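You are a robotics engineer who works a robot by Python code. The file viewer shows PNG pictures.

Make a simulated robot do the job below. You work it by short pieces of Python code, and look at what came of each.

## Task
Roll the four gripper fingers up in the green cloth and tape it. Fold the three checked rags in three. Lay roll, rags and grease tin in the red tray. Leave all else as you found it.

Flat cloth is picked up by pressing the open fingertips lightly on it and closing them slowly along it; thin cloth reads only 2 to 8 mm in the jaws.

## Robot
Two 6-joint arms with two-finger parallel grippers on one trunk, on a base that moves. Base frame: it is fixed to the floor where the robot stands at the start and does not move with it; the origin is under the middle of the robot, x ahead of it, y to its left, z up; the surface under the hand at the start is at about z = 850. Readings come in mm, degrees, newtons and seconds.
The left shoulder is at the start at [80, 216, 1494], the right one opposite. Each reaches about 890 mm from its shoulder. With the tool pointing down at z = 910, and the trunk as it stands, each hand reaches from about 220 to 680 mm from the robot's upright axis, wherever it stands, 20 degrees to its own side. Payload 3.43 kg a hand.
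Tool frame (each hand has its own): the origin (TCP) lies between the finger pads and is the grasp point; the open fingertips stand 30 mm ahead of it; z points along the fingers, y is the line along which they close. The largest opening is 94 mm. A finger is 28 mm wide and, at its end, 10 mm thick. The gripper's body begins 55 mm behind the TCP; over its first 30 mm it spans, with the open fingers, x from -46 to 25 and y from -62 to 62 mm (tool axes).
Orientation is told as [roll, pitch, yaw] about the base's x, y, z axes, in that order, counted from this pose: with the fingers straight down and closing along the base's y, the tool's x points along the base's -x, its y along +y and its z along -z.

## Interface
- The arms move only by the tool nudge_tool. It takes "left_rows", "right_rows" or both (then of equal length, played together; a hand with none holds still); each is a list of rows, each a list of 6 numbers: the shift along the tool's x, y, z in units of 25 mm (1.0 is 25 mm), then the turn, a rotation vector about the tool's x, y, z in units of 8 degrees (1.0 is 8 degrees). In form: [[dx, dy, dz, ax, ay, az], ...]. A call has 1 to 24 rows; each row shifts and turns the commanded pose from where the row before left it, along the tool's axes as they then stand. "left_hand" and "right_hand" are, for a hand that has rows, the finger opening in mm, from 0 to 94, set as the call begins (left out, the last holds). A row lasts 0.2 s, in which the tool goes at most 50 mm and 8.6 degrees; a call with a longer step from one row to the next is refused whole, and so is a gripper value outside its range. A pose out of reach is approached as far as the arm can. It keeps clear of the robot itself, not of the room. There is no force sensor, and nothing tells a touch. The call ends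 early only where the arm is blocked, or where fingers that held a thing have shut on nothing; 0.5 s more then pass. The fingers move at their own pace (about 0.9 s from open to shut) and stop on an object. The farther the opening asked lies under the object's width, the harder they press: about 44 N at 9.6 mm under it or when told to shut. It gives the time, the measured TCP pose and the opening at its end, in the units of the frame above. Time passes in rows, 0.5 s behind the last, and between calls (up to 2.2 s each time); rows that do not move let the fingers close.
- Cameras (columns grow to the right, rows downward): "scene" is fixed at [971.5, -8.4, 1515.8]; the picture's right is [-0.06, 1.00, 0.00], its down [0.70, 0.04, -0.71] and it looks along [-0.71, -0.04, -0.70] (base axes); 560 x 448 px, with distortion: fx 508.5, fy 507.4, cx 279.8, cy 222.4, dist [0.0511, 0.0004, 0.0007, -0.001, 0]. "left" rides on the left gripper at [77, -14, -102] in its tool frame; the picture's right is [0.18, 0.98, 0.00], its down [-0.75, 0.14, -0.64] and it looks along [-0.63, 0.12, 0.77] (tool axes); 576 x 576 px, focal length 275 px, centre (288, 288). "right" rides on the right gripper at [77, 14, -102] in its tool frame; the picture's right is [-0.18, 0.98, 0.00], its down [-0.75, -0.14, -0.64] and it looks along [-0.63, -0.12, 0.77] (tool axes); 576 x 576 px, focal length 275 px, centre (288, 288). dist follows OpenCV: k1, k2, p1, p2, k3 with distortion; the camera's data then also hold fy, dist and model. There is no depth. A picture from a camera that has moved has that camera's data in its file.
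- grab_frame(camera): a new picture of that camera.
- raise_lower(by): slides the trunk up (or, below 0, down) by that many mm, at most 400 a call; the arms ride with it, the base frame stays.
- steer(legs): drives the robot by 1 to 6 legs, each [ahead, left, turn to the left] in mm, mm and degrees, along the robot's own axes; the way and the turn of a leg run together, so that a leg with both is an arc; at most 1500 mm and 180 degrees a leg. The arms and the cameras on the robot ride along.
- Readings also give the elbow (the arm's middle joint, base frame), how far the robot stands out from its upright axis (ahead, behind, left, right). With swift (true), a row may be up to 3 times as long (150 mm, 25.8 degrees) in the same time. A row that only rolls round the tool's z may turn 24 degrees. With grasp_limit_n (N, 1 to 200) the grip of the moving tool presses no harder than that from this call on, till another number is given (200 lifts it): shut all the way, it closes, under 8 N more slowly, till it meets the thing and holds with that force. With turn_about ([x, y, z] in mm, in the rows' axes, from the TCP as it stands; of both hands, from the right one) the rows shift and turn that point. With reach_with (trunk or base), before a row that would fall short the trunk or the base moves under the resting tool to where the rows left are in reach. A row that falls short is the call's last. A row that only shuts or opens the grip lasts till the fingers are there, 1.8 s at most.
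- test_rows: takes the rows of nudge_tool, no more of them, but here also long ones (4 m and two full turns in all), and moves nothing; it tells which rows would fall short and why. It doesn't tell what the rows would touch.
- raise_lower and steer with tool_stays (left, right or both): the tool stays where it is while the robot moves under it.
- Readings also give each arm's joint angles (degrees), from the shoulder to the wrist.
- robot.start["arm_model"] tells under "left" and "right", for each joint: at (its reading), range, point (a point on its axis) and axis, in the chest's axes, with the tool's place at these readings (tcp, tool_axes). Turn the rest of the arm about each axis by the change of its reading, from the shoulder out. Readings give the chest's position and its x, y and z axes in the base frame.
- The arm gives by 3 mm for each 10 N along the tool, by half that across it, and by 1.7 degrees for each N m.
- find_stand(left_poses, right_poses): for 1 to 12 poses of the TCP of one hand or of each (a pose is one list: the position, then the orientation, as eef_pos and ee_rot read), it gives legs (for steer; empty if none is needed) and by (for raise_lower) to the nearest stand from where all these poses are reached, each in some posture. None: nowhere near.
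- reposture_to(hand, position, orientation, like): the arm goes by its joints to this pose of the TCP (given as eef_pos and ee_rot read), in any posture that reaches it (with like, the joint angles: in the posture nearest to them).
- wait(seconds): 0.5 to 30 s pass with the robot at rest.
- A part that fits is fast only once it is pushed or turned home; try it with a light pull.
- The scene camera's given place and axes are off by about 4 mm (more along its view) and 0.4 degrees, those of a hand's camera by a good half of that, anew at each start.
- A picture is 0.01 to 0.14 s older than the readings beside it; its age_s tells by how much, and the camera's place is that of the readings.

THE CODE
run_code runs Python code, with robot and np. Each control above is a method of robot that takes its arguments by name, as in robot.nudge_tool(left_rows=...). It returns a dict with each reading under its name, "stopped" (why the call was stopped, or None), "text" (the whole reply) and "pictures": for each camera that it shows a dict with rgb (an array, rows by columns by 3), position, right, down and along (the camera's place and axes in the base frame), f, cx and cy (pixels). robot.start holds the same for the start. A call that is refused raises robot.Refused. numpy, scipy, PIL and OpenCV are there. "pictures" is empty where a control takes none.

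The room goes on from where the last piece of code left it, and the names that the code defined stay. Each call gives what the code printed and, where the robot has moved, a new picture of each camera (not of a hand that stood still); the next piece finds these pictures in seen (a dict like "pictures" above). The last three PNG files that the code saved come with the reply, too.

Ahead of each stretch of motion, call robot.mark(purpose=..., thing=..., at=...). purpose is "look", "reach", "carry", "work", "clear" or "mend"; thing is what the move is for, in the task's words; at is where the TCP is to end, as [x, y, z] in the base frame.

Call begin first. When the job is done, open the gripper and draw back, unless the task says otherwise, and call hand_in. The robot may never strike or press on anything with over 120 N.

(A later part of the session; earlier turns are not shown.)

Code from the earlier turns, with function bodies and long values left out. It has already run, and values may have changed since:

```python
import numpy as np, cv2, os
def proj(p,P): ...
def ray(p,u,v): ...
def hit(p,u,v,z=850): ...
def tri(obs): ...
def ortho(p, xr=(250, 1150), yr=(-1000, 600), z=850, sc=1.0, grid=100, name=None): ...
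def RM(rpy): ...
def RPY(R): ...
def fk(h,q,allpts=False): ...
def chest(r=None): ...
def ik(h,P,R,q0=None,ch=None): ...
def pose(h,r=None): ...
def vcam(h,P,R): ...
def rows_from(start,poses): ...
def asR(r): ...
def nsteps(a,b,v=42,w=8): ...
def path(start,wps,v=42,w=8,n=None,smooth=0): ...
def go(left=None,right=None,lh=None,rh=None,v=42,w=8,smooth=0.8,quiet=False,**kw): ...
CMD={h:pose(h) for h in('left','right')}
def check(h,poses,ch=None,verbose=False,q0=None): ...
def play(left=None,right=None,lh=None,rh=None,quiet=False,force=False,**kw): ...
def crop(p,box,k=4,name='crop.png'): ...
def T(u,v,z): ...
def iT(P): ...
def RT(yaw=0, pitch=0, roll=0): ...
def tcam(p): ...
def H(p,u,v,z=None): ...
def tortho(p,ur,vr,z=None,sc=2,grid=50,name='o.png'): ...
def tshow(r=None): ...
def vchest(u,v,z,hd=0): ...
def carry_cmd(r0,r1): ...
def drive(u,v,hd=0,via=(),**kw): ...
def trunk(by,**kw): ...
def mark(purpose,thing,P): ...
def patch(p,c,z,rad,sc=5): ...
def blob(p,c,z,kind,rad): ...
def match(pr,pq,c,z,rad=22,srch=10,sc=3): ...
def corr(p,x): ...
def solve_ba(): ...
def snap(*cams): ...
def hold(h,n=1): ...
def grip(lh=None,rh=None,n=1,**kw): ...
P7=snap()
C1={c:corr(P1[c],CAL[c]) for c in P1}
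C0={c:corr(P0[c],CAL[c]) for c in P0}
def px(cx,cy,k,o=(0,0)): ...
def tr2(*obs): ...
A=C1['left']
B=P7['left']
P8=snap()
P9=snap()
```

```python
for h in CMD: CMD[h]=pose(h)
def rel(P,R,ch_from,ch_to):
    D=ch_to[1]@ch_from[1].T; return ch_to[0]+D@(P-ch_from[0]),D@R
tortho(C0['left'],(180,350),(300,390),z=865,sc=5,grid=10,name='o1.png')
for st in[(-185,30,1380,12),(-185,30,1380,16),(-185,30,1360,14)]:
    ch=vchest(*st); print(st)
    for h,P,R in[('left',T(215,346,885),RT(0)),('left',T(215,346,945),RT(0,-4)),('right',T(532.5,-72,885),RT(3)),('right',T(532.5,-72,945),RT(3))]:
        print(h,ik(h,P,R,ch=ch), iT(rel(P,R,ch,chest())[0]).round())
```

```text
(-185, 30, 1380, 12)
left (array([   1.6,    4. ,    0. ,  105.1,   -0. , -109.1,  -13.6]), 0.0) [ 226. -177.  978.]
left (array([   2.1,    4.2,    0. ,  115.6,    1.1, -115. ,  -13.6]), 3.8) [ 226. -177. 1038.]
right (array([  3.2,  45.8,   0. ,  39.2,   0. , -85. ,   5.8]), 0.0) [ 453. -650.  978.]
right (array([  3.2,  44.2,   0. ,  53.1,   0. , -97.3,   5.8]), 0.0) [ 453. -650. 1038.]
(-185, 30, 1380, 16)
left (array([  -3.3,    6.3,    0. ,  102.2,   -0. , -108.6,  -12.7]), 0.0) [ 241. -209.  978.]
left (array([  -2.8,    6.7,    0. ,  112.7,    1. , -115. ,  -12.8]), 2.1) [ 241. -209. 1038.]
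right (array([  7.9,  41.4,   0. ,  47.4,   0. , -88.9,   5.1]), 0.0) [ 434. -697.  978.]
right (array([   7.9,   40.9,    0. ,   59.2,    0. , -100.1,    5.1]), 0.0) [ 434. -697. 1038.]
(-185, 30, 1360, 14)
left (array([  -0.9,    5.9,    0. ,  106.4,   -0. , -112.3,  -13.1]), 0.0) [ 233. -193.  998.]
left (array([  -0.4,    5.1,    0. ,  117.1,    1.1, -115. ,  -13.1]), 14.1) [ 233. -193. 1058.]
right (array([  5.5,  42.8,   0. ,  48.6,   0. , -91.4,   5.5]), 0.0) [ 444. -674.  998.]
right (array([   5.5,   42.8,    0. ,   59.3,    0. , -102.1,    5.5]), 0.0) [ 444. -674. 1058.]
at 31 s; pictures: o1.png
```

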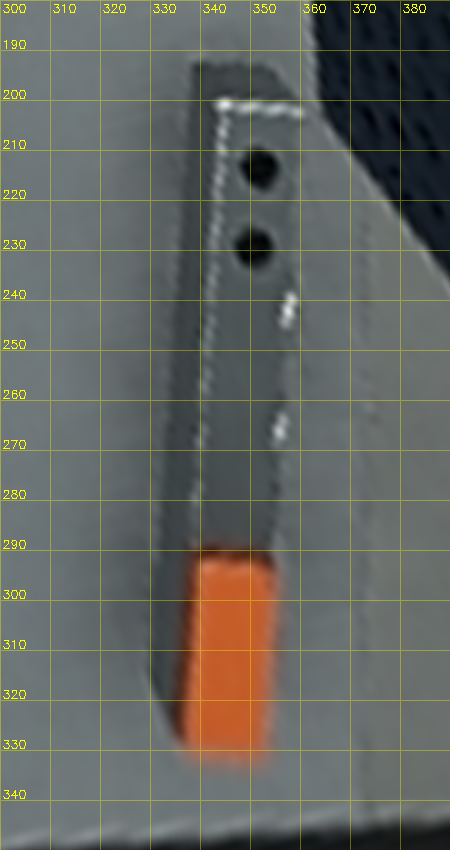

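```python
ch=vchest(-190,30,1395,15)
pl_=rel(T(214,352,950),RT(-3.8,-6),ch,chest()); pr_=rel(T(530,-72,950),RT(3),ch,chest())
print(iT(pl_[0]),iT(pr_[0]),ik('left',*pl_),ik('right',*pr_),ik('right',T(532.5,-72,885),RT(3),ch=ch))
mark('reach','gripper fingers',T(214,352,885))
go(left=[(T(258,-325,1015),RT(-70,-3)),pl_],right=[pr_],lh=40,rh=40)
P10=snap()
drive(-190,30,15)
P11=snap()
```

```text
[ 242.44842074 -196.46974266 1028.30588525] [ 441.23656288 -686.45857829 1028.26678659] (array([  -0.6,    5.6,    0. ,  112.3,    1.6, -112.1,  -17.6]), 0.0) (array([  6.7,  42.2,   0. ,  55.1,   0. , -97.3,   5.3]), 0.0) (array([  6.8,  44.9,   0. ,  38.2,   0. , -83.1,   5.2]), 0.0)
left uvz [ 242.4 -196.8 1028.8] cmd [ 242.4 -196.5 1028.3] rot err [-0.   0.2  0.3] w 40.0 q [-0.6, 5.7, 0.0, 112.4, 1.6, -112.4, -17.2]
right uvz [ 441.4 -685.9 1026.9] cmd [ 441.2 -686.5 1028.3] rot err [0.2 0.3 0.2] w 40.0 q [6.7, 42.4, 0.0, 54.6, 0.1, -97.3, 5.1]
base uv [-223.4 -408.1] hd 0.4 chest z 1473.4 t 35.1 stopped None
[[92.09886319280865, 430.8782919640306, 14.6]]
left uvz [ 209.6  349.1 1028.3] cmd [ 209.7  348.8 1027.9] rot err [-0.1  0.2  0.3] w 40.0 q [-0.5, 5.7, 0.0, 112.4, 1.6, -112.4, -17.3]
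right uvz [ 525.3  -75.  1026.6] cmd [ 525.3  -75.5 1028.6] rot err [-0.   0.2 -0.3] w 40.0 q [6.7, 42.3, 0.0, 54.7, 0.0, -97.1, 5.6]
base uv [-191.2   26.5] hd 14.8 chest z 1473.4 t 38.3 stopped None
at 38 s; pictures: scene, right, left
```

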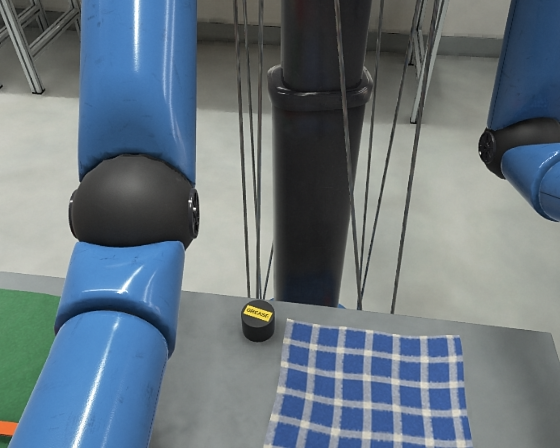

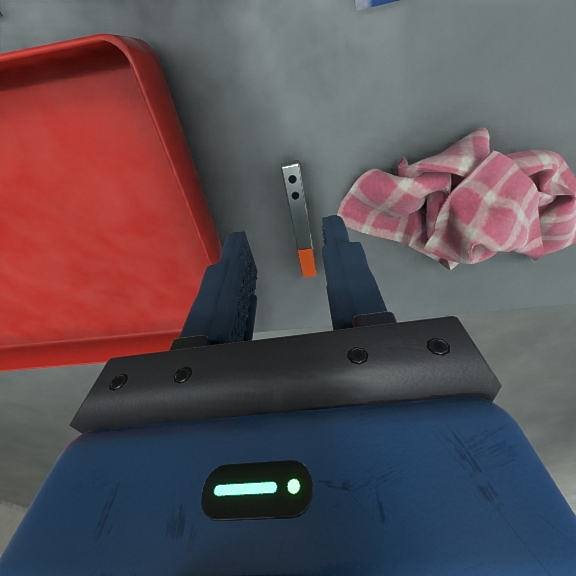

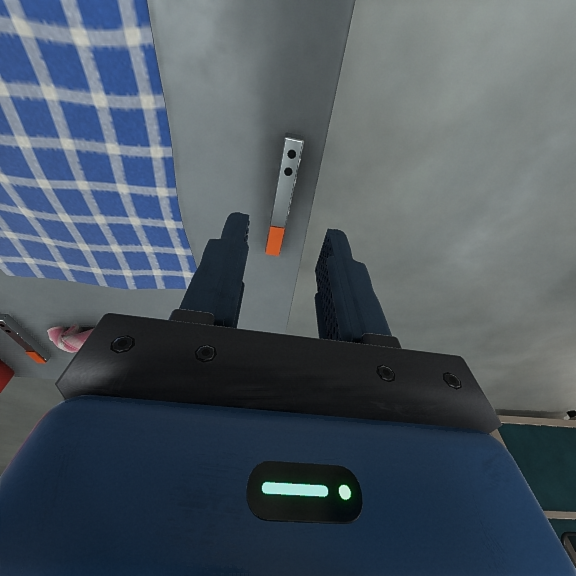

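```python
trunk(-85)
P12=snap()
for PP in(P11,P12):
    for h,cs in(('left',[((213.5,352),'hole'),((229.5,351),'hole'),((310,346),'pad')]),('right',[((531.4,-72.2),'hole'),((547.2,-71.5),'hole'),((626.7,-67.2),'pad')])):
        print(h,[blob(PP[h],np.array(c),865 if k=='hole' else 867,k,12 if k=='hole' else 35)[0].round(1).tolist() for c,k in cs])
```

```text
left uvz [210.3 346.9 944.5] cmd [209.9 346.7 943. ] rot err [-0.1  0.2  0.3] w 40.0 q [-0.6, 5.8, 0.0, 112.4, 1.6, -112.5, -17.3]
right uvz [525.7 -77.1 941.6] cmd [525.2 -77.7 942.9] rot err [-0.   0.2 -0.3] w 40.0 q [6.7, 42.3, 0.0, 54.7, 0.0, -97.2, 5.6]
base uv [-191.2   26.3] hd 14.8 chest z 1388.0 t 39.9 stopped None
left [[213.9, 352.1], [229.8, 350.9], [309.6, 345.2]]
right [[532.3, -71.8], [548.2, -71.0], [627.9, -67.2]]
left [[213.8, 351.8], [229.7, 350.7], [309.4, 345.1]]
right [[531.8, -72.0], [547.6, -71.3], [627.4, -67.4]]
at 40 s; pictures: scene, right, left
```

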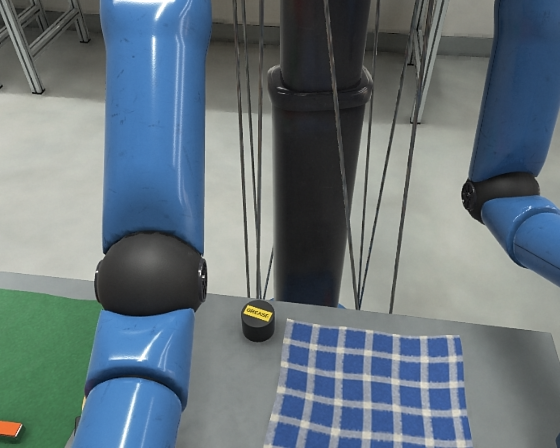

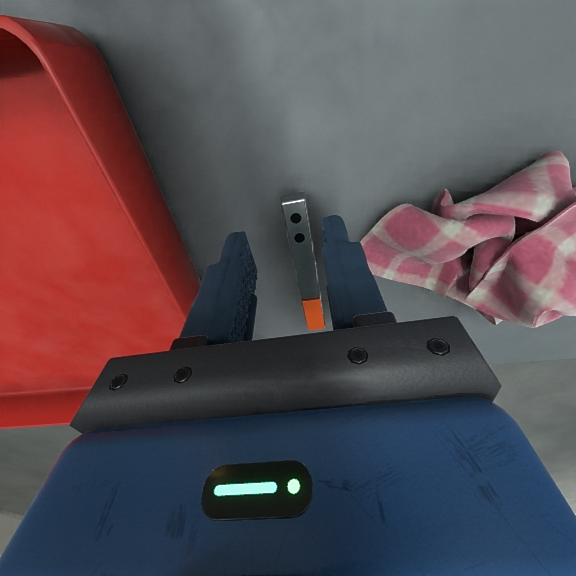

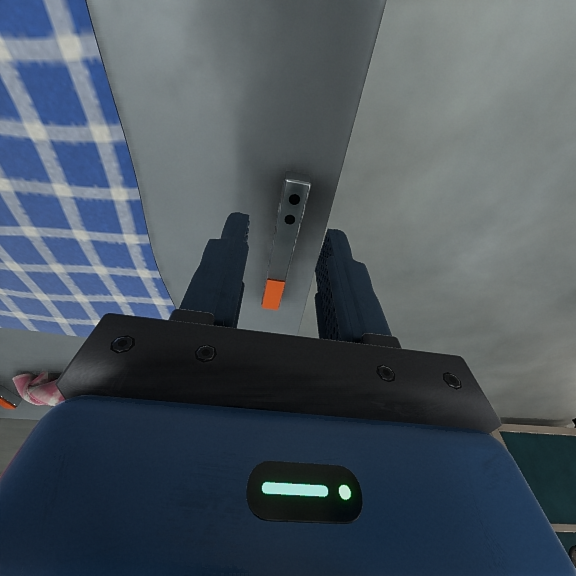

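```python
go(left=[(T(215,351.7,908),RT(-4)),(T(215,351.7,885.5),RT(-4),15)],right=[(T(533,-71.9,908),RT(2.8)),(T(533,-71.9,885.5),RT(2.8),15)],v=25)
GZ={h:pose(h)[0][2] for h in CMD}
r=grip(0,0)
P13=snap()
assert 14<r['left_grip_width']<20 and 14<r['right_grip_width']<20
mark('carry','gripper fingers',T(272.3,-344,901))
go(left=[(T(217,351.7,910),RT(-4,-1)),(T(225,348,950),RT(-4,-6))],right=[(T(533,-71.9,910),RT(2.8)),(T(520,-75,950),RT(2.8))],v=30)
trunk(86)
P14=snap()
```

```text
left uvz [214.3 352.5 886.7] cmd [215.  351.7 885.5] rot err [-0.1  0.1  0.4] w 40.0 q [-0.7, 7.3, 0.0, 99.9, 0.0, -107.3, -17.8]
right uvz [532.2 -71.4 884.5] cmd [533.  -71.9 885.5] rot err [ 0.   0.3 -0.2] w 40.0 q [6.2, 46.5, 0.0, 36.5, 0.0, -83.2, 6.1]
base uv [-191.3   26.3] hd 14.8 chest z 1388.1 t 41.0 stopped None
left uvz [214.5 352.5 886.3] cmd [215.  351.7 885.5] rot err [-0.1  0.2  0.4] w 17.2 q [-0.7, 7.2, 0.0, 99.9, 0.0, -107.3, -17.8]
right uvz [532.5 -71.3 884.1] cmd [533.  -71.9 885.5] rot err [ 0.   0.3 -0.2] w 17.0 q [6.2, 46.5, 0.0, 36.4, 0.0, -83.2, 6.1]
base uv [-191.3   26.3] hd 14.8 chest z 1388.0 t 41.8 stopped None
left uvz [224.7 348.2 950.4] cmd [225. 348. 950.] rot err [0.1 0.1 0.4] w 17.0 q [-1.0, 8.1, 0.0, 110.6, 1.4, -113.0, -16.9]
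right uvz [520.1 -73.9 948.5] cmd [520. -75. 950.] rot err [ 0.   0.4 -0.2] w 17.0 q [6.3, 41.3, 0.0, 57.8, 0.0, -99.5, 6.0]
base uv [-191.2   26.3] hd 14.8 chest z 1388.0 t 42.9 stopped None
left uvz [ 224.5  348.3 1035.8] cmd [ 224.8  347.9 1036.2] rot err [0.  0.2 0.4] w 17.0 q [-1.0, 8.1, 0.0, 110.5, 1.4, -112.9, -17.0]
right uvz [ 519.5  -73.8 1033.3] cmd [ 519.8  -75.1 1036.3] rot err [ 0.   0.4 -0.2] w 17.0 q [6.3, 41.2, 0.0, 57.8, 0.0, -99.4, 6.0]
base uv [-191.3   26.3] hd 14.8 chest z 1474.1 t 44.5 stopped None
at 45 s; pictures: scene, right, left
```

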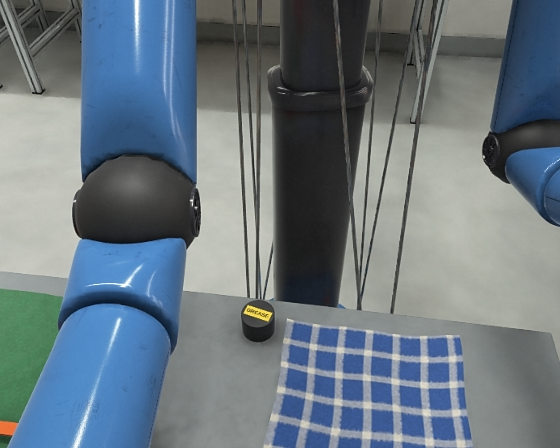

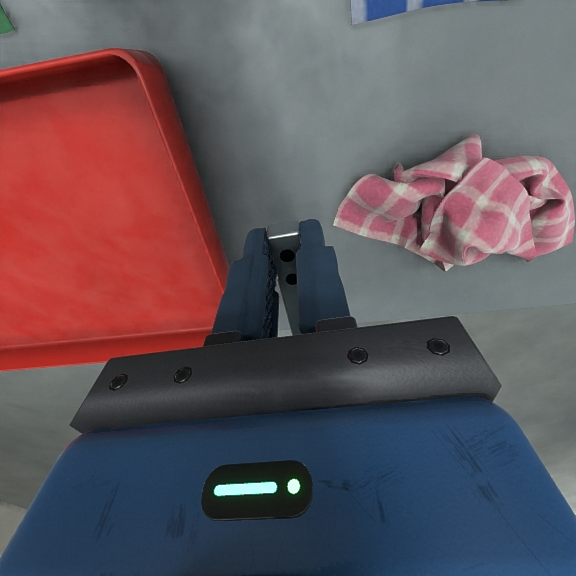

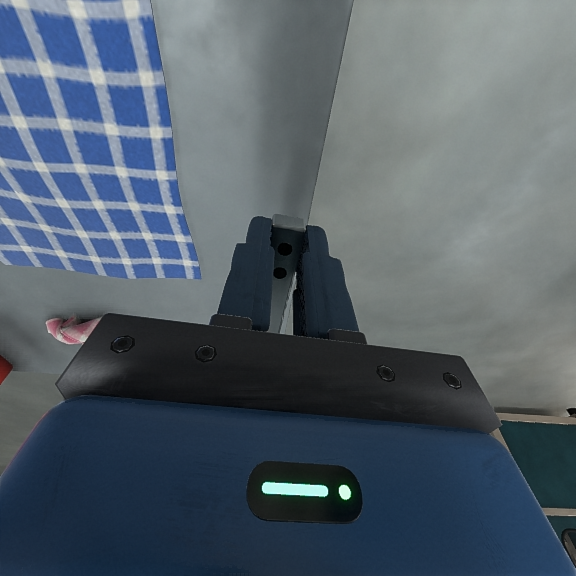

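```python
drive(-225,-413,0)
P15=snap()
for h in CMD: CMD[h]=pose(h)
wl=[(T(262,-290,1030),RT(-50,-3)),(T(272.3,-340,990),RT(-85)),(T(272.3,-345,950),RT(-90)),(T(272.3,-345,918),RT(-90),20)]
wr=[(T(290,-580,1010),RT(55)),(T(252.8,-495,975),RT(88)),(T(252.8,-488,945),RT(90)),(T(252.8,-488,916),RT(90),20)]
n=max(len(path(CMD['left'],wl)),len(path(CMD['right'],wr)))
pl=path(CMD['left'],wl,n=n,smooth=.8); pr=path(CMD['right'],wr,n=n,smooth=.8)
def barpts(P,R,off): return [iT(P+R@np.array([x,0,off])) for x in np.linspace(14,-116,14)]
for a,b in zip(pl,pr):
    A=np.array(barpts(*a,28)); B=np.array(barpts(*b,26)); print(iT(a[0]).round(),iT(b[0]).round(),A[-1].round(),B[-1].round(),np.linalg.norm(A[:,None]-B[None],axis=-1).min().round())
print(check('left',pl),check('right',pr))
```

```text
[[-90.26849028700211, -432.5023390465127, -14.8]]
left uvz [ 259.5 -213.9 1036.6] cmd [ 259.4 -214.2 1036.2] rot err [0.1 0.2 0.4] w 17.0 q [-1.0, 8.2, 0.0, 110.5, 1.4, -113.0, -17.0]
right uvz [ 429.9 -700.3 1034.1] cmd [ 429.3 -701.1 1036.1] rot err [ 0.1  0.4 -0.2] w 17.0 q [6.3, 41.3, 0.0, 57.8, 0.0, -99.4, 6.0]
base uv [-226.  -411.7] hd -0.7 chest z 1474.0 t 48.3 stopped None
[ 260. -228. 1035.] [ 414. -686. 1031.] [ 367. -278. 1018.] [ 529. -697. 1005.] 409.0
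[ 260. -242. 1034.] [ 397. -672. 1029.] [ 362. -302. 1015.] [ 513. -667. 1002.] 372.0
[ 261. -257. 1033.] [ 381. -658. 1026.] [ 356. -326. 1013.] [ 495. -637.  999.] 332.0
[ 261. -271. 1032.] [ 365. -644. 1023.] [ 349. -349. 1010.] [ 475. -608.  996.] 286.0
[ 262. -284. 1030.] [ 349. -630. 1020.] [ 341. -370. 1006.] [ 453. -579.  994.] 237.0
[ 263. -295. 1025.] [ 332. -617. 1017.] [ 333. -388. 1001.] [ 428. -551.  991.] 189.0
[ 265. -303. 1019.] [ 316. -603. 1015.] [ 325. -403.  994.] [ 402. -525.  988.] 144.0
[ 266. -312. 1013.] [ 300. -588. 1012.] [ 316. -417.  987.] [ 374. -499.  986.] 101.0
[ 268. -320. 1006.] [ 287. -572. 1006.] [ 307. -430.  979.] [ 349. -473.  980.] 60.0
[ 270. -328. 1000.] [ 278. -552.  998.] [ 297. -441.  972.] [ 325. -446.  972.] 28.0
[ 271. -336.  990.] [ 269. -531.  990.] [ 287. -451.  962.] [ 301. -420.  964.] 7.0
[ 272. -341.  972.] [ 260. -511.  982.] [ 278. -457.  944.] [ 276. -396.  956.] 12.0
[ 272. -344.  950.] [ 254. -495.  963.] [ 272. -460.  922.] [ 257. -379.  937.] 22.0
[ 272. -345.  932.] [ 253. -489.  937.] [ 272. -461.  904.] [ 253. -373.  911.] 21.0
[ 272. -345.  918.] [ 253. -488.  916.] [ 272. -461.  890.] [ 253. -372.  890.] 20.0
(0, np.float64(1.5), array([-18.7,  14. ,   0. ,  81.1,   0. , -95.1, -70.5])) (0, np.float64(4.3), array([-19.9,  11.4,   0. ,  84.4,  -0. , -95.7, -70.8]))
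at 48 s; pictures: scene, right, left
```

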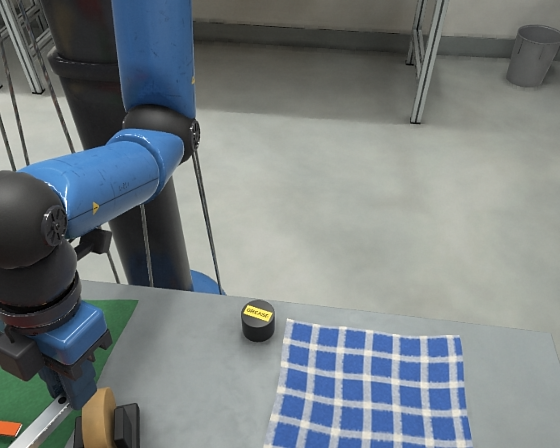

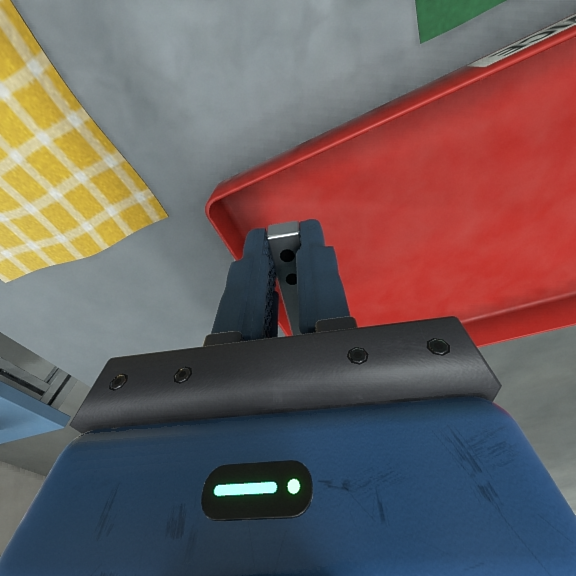

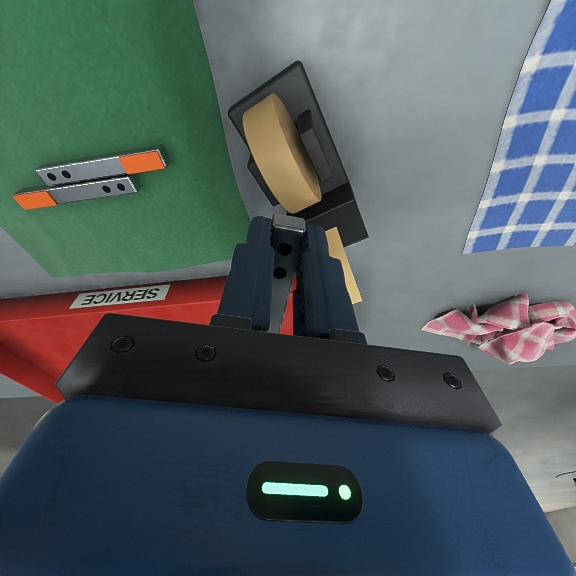

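```python
wl=[(T(275,-280,1032),RT(-50,-3)),(T(288,-335,995),RT(-88)),(T(280,-345,950),RT(-90)),(T(273,-345,918),RT(-90),20)]
wr=[(T(290,-620,1010),RT(65)),(T(240,-540,985),RT(90)),(T(244,-490,950),RT(90)),(T(252.5,-488,916),RT(90),20)]
n=max(len(path(CMD['left'],wl)),len(path(CMD['right'],wr)))
pl=path(CMD['left'],wl,n=n,smooth=.8); pr=path(CMD['right'],wr,n=n,smooth=.8)
ds=[]
for a,b in zip(pl,pr):
    A=np.array(barpts(*a,28)); B=np.array(barpts(*b,26)); ds.append(np.linalg.norm(A[:,None]-B[None],axis=-1).min().round())
print(ds); assert min(ds)>=20
play(pl,pr)
P16=snap()
tortho(P16['left'],(200,330),(-520,-300),z=866,sc=5,grid=10,name='o1.png')
tortho(P16['right'],(200,330),(-520,-300),z=866,sc=5,grid=10,name='o2.png')
```

```text
[np.float64(418.0), np.float64(391.0), np.float64(361.0), np.float64(324.0), np.float64(282.0), np.float64(241.0), np.float64(202.0), np.float64(166.0), np.float64(132.0), np.float64(99.0), np.float64(61.0), np.float64(25.0), np.float64(31.0), np.float64(43.0), np.float64(37.0), np.float64(29.0), np.float64(21.0)]
left uvz [ 273.2 -344.7  917.7] cmd [ 273. -345.  918.] rot err [ 0.1 -0.  -0.1] w 17.0 q [-18.8, 14.1, 0.0, 81.0, -0.1, -95.1, -70.5]
right uvz [ 252.4 -488.9  915.9] cmd [ 252.5 -488.   916. ] rot err [-0.  -0.1  0.2] w 17.0 q [-19.7, 11.2, 0.0, 84.7, -0.1, -95.8, -71.1]
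base uv [-226.  -411.5] hd -0.7 chest z 1474.0 t 52.8 stopped None
at 53 s; pictures: scene, right, left, o1.png, o2.png
```

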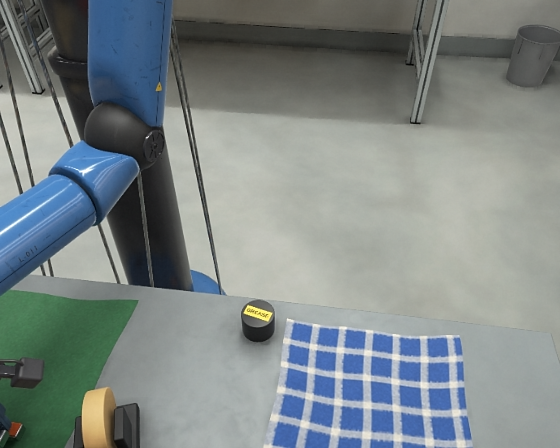

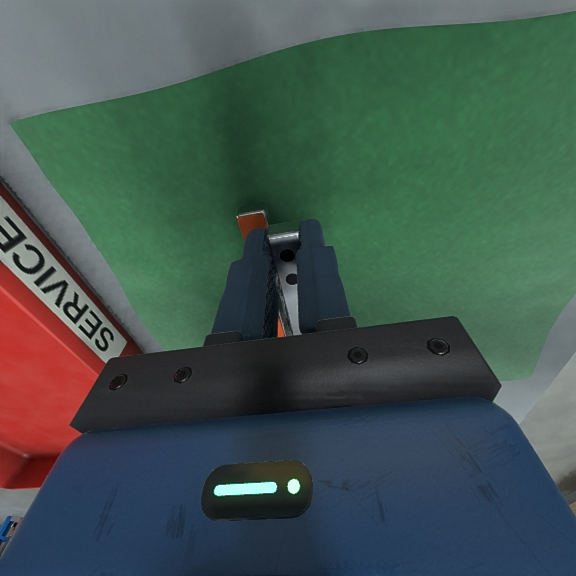

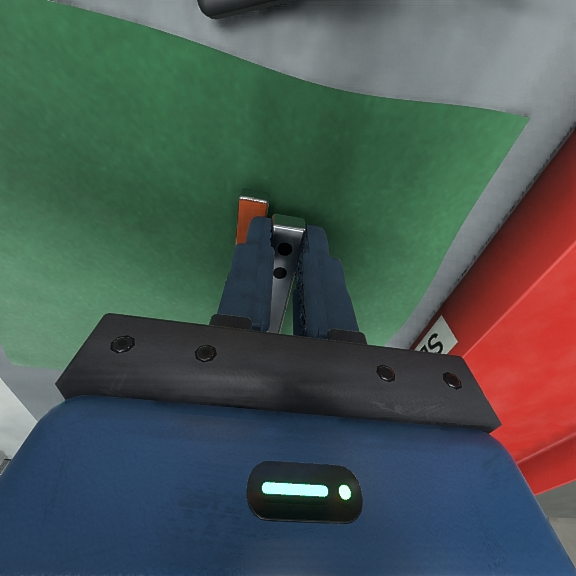

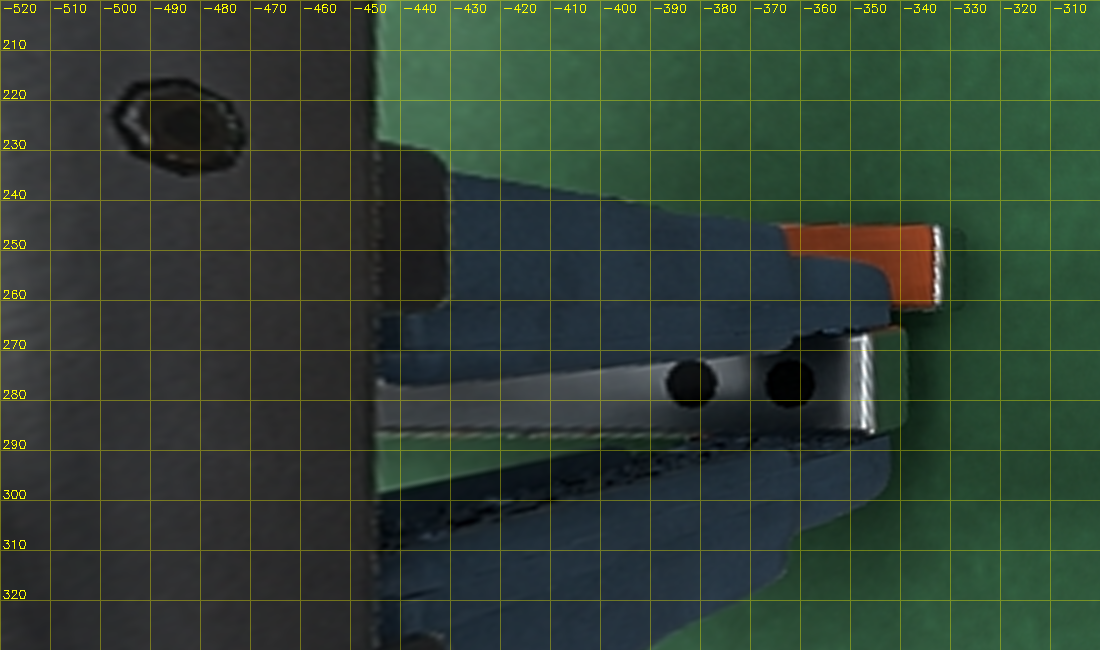

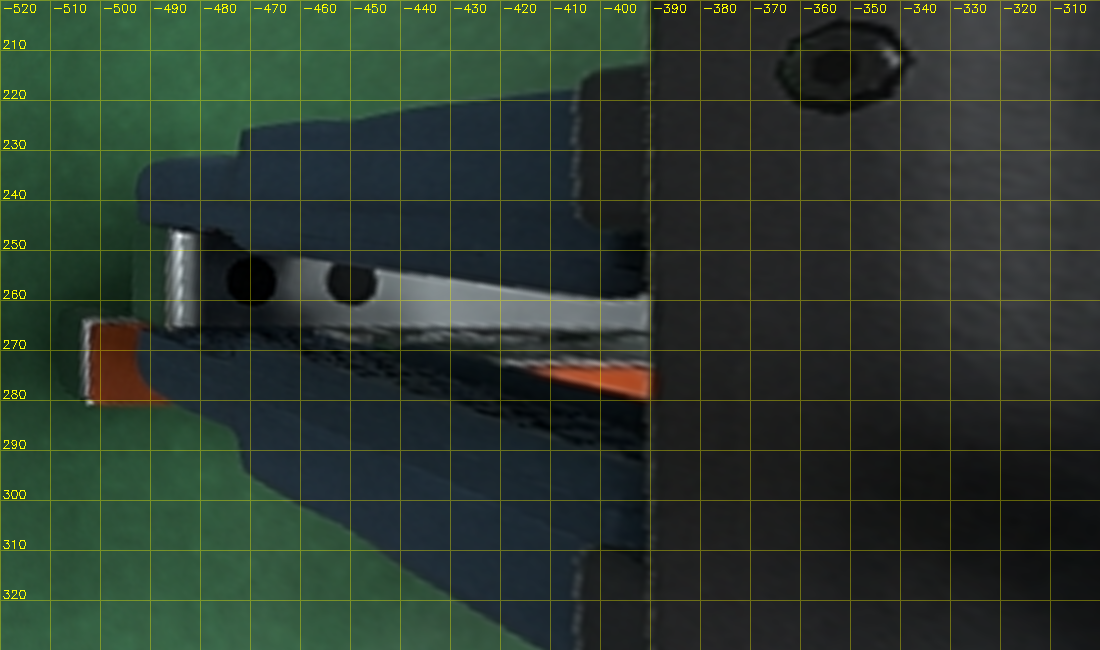

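```python
go(left=[(T(272.2,-345.3,902.2),RT(-90))],right=[(T(253,-487,900),RT(90))],v=8)
mark('clear','gripper fingers',T(272,-345,945))
grip(36,36,quiet=True)
mark('reach','green cloth',T(364,-328,880))
go(left=[(T(272.2,-345.3,932),RT(-90),20),(T(320,-336,945),RT(-90)),(T(363,-328,935),RT(-90))],right=[(T(253,-487,930),RT(90),20),(T(310,-500,945),RT(90)),(T(361,-512,935),RT(90))],smooth=0.5)
P17=snap()
tortho(P17['left'],(200,440),(-590,-250),z=852,sc=3.5,grid=20,name='o1.png')
tortho(P17['right'],(200,440),(-590,-250),z=852,sc=3.5,grid=20,name='o2.png')
```

```text
left uvz [ 272.4 -345.4  901.7] cmd [ 272.2 -345.3  902.2] rot err [ 0.1 -0.  -0.1] w 17.0 q [-18.9, 14.2, 0.0, 78.0, -0.1, -92.2, -70.4]
right uvz [ 252.9 -487.4  900. ] cmd [ 253. -487.  900.] rot err [-0.1 -0.1  0.2] w 17.0 q [-19.9, 11.5, 0.0, 81.4, -0.1, -92.8, -71.0]
base uv [-226.  -411.5] hd -0.7 chest z 1474.0 t 53.7 stopped None
left uvz [ 363.3 -328.7  933.7] cmd [ 363. -328.  935.] rot err [ 0.1 -0.  -0.1] w 36.0 q [-13.9, 29.0, 0.0, 61.3, -0.1, -90.2, -75.4]
right uvz [ 361.5 -512.2  934.6] cmd [ 361. -512.  935.] rot err [-0.1  0.   0.2] w 36.0 q [-13.5, 28.8, 0.0, 61.7, -0.1, -90.5, -77.4]
base uv [-225.9 -411.4] hd -0.7 chest z 1474.0 t 57.2 stopped None
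at 57 s; pictures: scene, right, left, o1.png, o2.png
```

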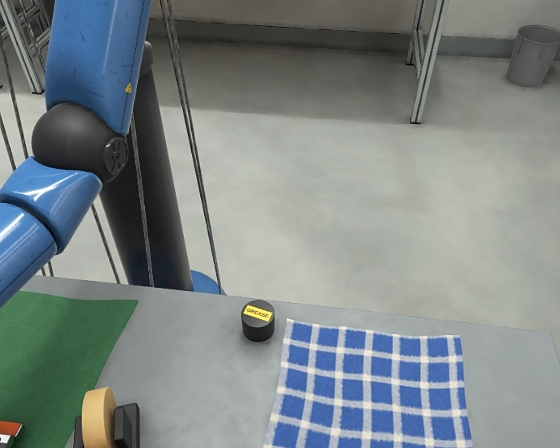

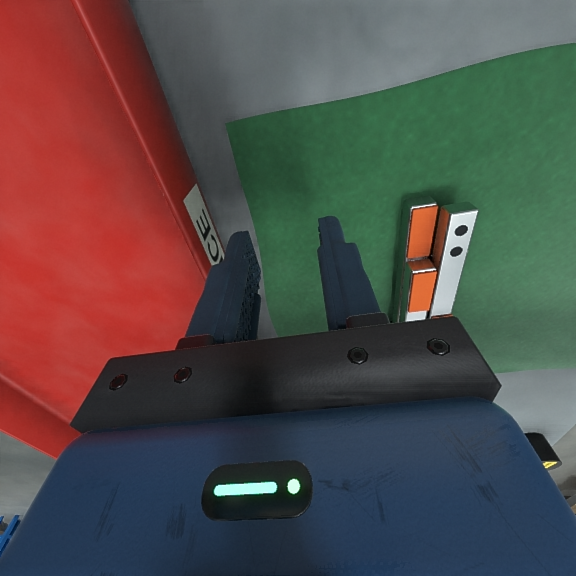

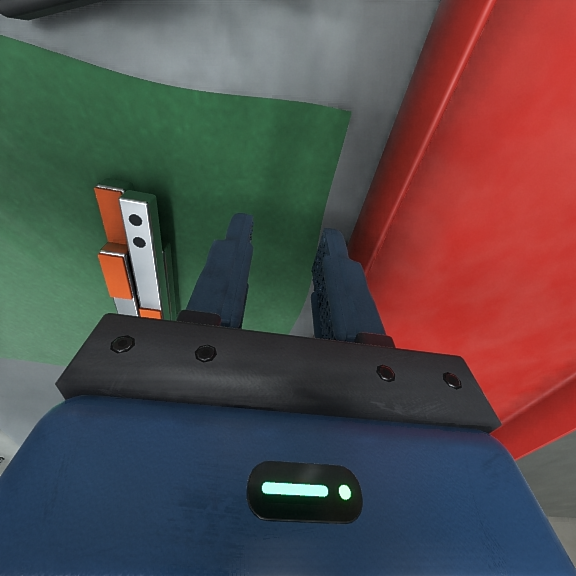

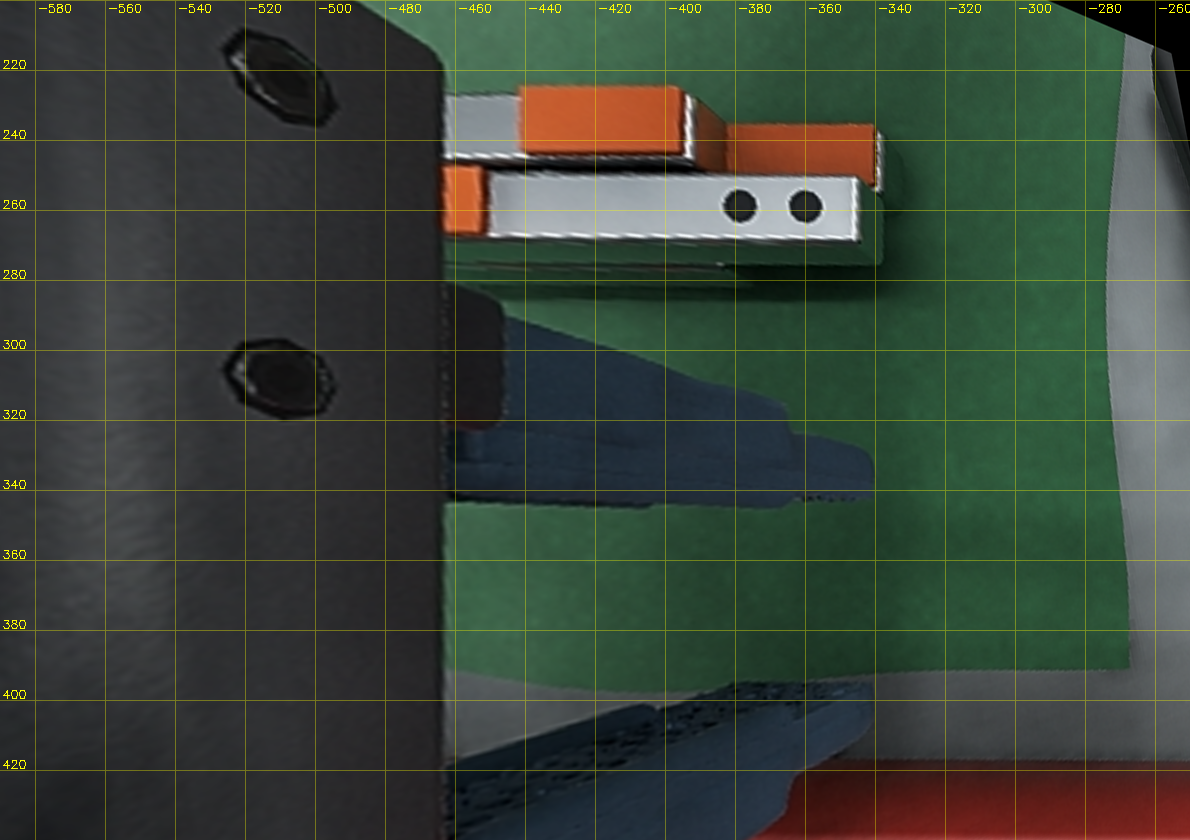

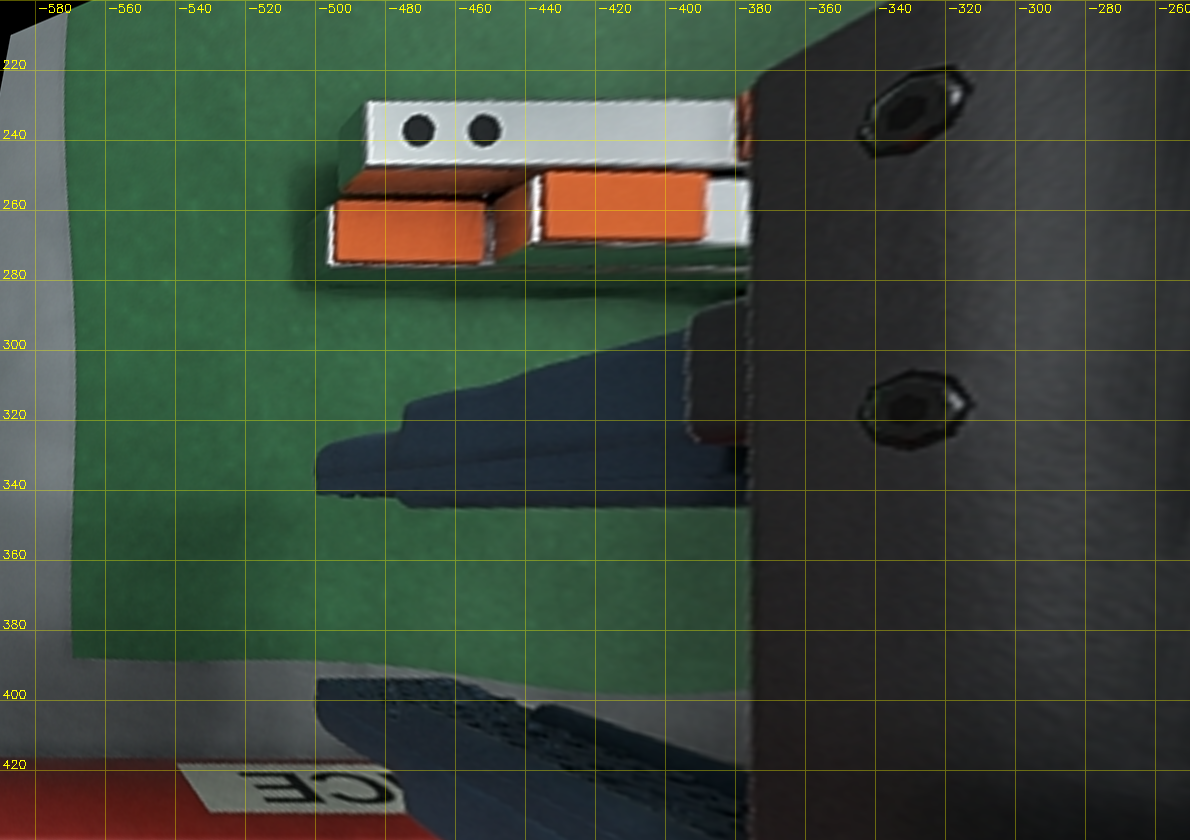

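```python
go(left=[(T(364,-328,895),RT(-90)),(T(364,-328,880.5),RT(-90),8)],right=[(T(360.5,-512,895),RT(90)),(T(360.5,-512,880),RT(90),8)],v=25)
```

```text
left uvz [ 363.9 -328.7  881.2] cmd [ 364.  -328.   880.5] rot err [ 0.1 -0.1 -0.1] w 36.0 q [-13.9, 31.9, 0.0, 46.5, -0.1, -78.3, -75.5]
right uvz [ 360.2 -512.4  881.3] cmd [ 360.5 -512.   880. ] rot err [-0.  -0.2  0.2] w 36.0 q [-13.4, 31.2, 0.0, 47.7, -0.1, -78.7, -77.4]
base uv [-226.  -411.5] hd -0.7 chest z 1474.1 t 58.4 stopped None
at 59 s; pictures: scene, right, left
```

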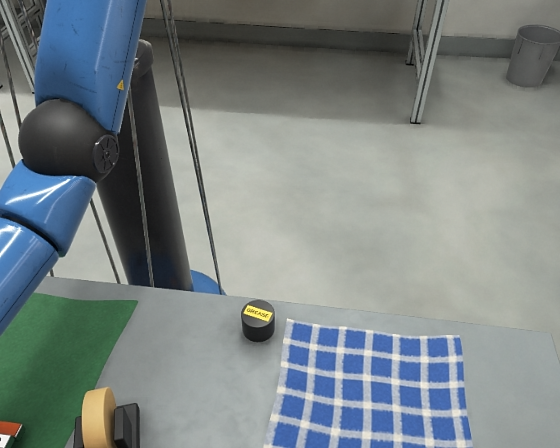

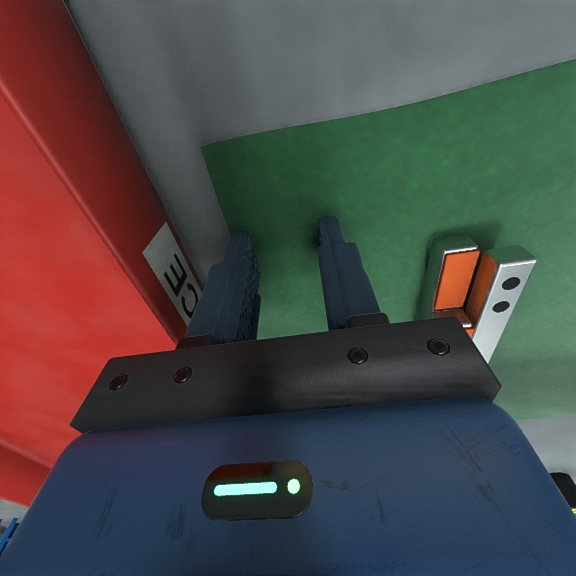

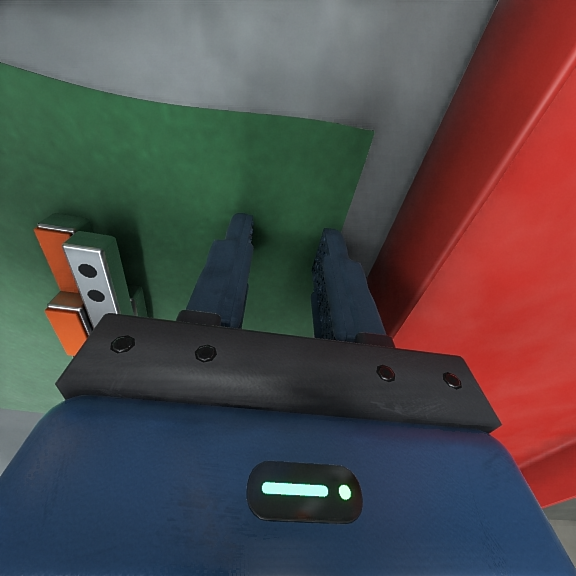

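```python
play(path(CMD['left'],[(T(347,-328,880.5),RT(-90))],n=3)+[(T(347,-328,880.5),RT(-90))]*2,
     path(CMD['right'],[(T(343.5,-512,880),RT(90))],n=3)+[(T(343.5,-512,880),RT(90))]*2,0,0,grasp_limit_n=20)
P18=snap()
```

```text
left uvz [ 347.  -328.6  881.2] cmd [ 347.  -328.   880.5] rot err [-0.  -0.2 -0. ] w 12.1 q [-14.3, 27.8, 0.0, 53.6, -0.1, -81.2, -75.0]
right uvz [ 343.7 -512.4  881.3] cmd [ 343.5 -512.   880. ] rot err [0. 0. 0.] w 8.5 q [-13.8, 27.4, 0.0, 54.2, 0.0, -81.6, -76.9]
base uv [-226.  -411.5] hd -0.7 chest z 1474.0 t 60.2 stopped None
at 61 s; pictures: scene, right, left
```

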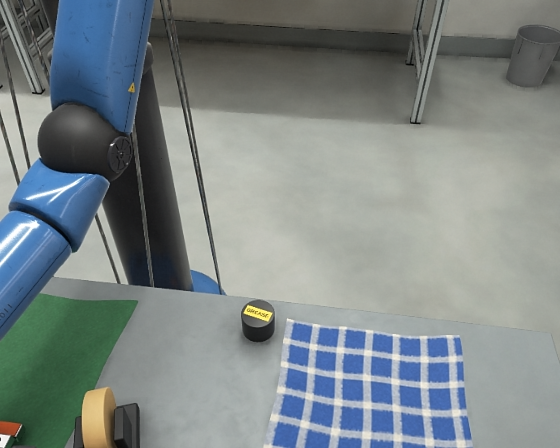

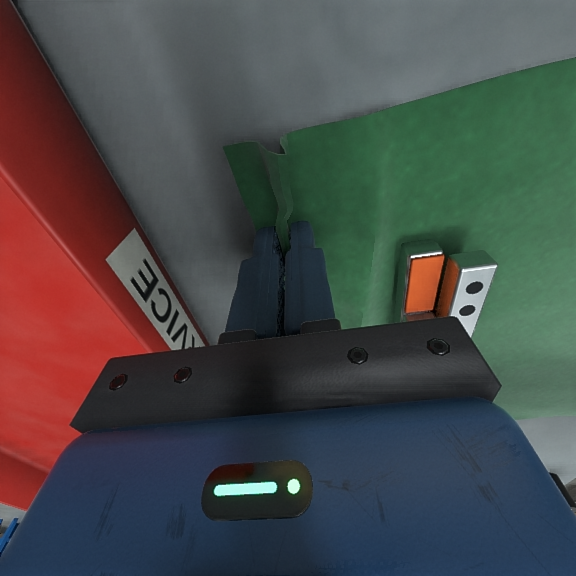

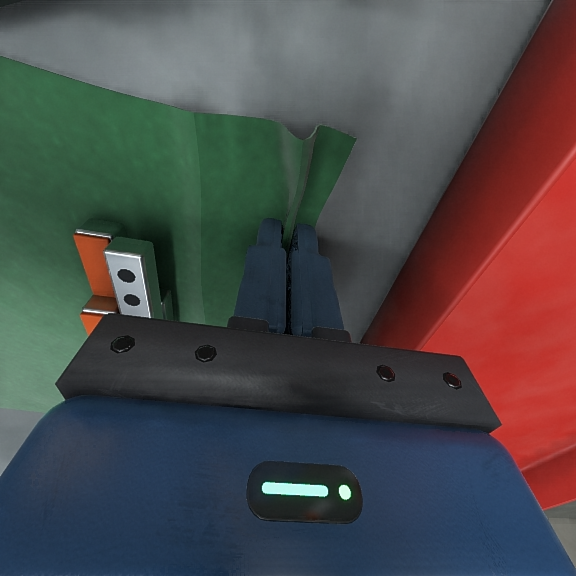

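```python
def TP(u,v,z,R,d=30.):
    "pose whose fingertip centre is at u,v,z"
    return (T(u,v,z)-R[:,2]*d,R)
def tip(h,meas=False):
    P,R=pose(h) if meas else CMD[h]; return iT(P+30*R[:,2])
mark('work','green cloth',TP(248,-328,889,RT(-90,-50))[0])
arc=[(343,866,-2),(334,881,-6),(322,894,-12),(307,904,-18),(291,909,-25),(276,910,-32),(264,905,-38),(255,898,-44),(248,890,-50)]
pl=[TP(u,-328,z,RT(-90,p)) for u,z,p in arc]; pr=[TP(u-3*(1-i/8),-512,z-1,RT(90,p)) for i,(u,z,p) in enumerate(arc)]
play(pl,pr)
P19=snap()
```

```text
left uvz [ 224.5 -328.4  908.6] cmd [ 225.  -328.   909.3] rot err [ 0.1 -0.   0.1] w 6.8 q [-31.1, -15.3, 0.0, 98.5, -35.9, -43.9, -40.7]
right uvz [ 224.4 -512.6  908.6] cmd [ 225.  -512.   908.3] rot err [-0.1 -0.1  0.2] w 7.5 q [-28.4, -16.0, 0.0, 99.0, -32.7, -41.1, -45.8]
base uv [-226.  -411.5] hd -0.7 chest z 1474.0 t 63.6 stopped None
at 64 s; pictures: scene, right, left
```

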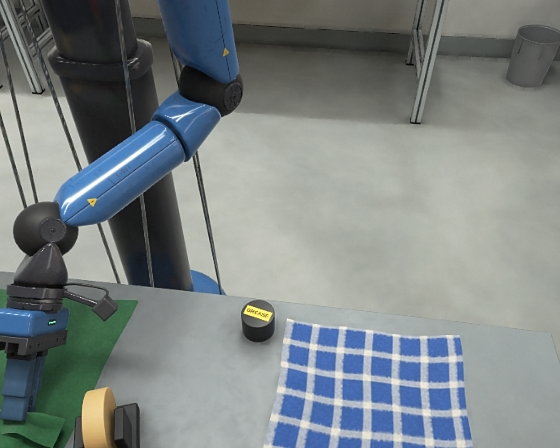

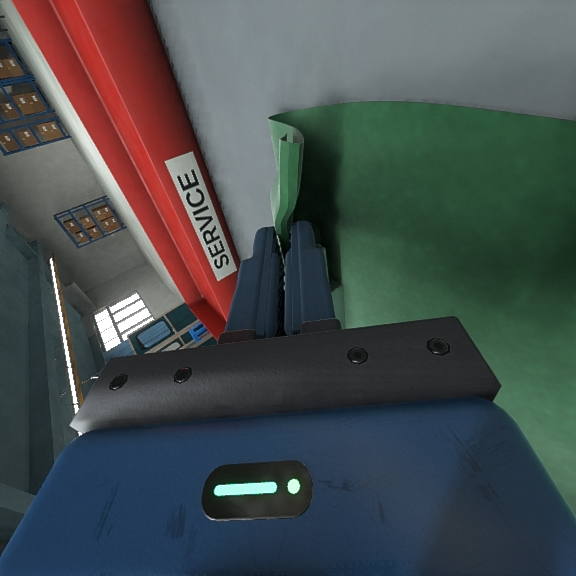

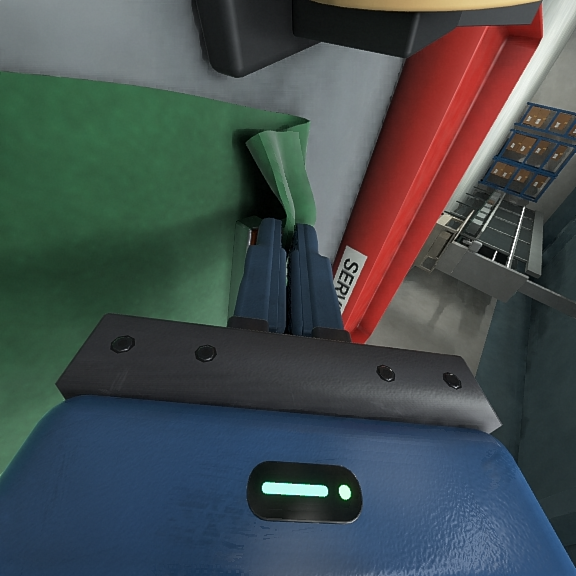

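```python
crop(P19['right'],(200,70,400,340),4,'c1.png'); crop(P19['left'],(180,80,380,340),4,'c2.png'); crop(P19['scene'],(0,360,120,448),8,'c3.png')
```

```text
at 64 s; pictures: c1.png, c2.png, c3.png
```

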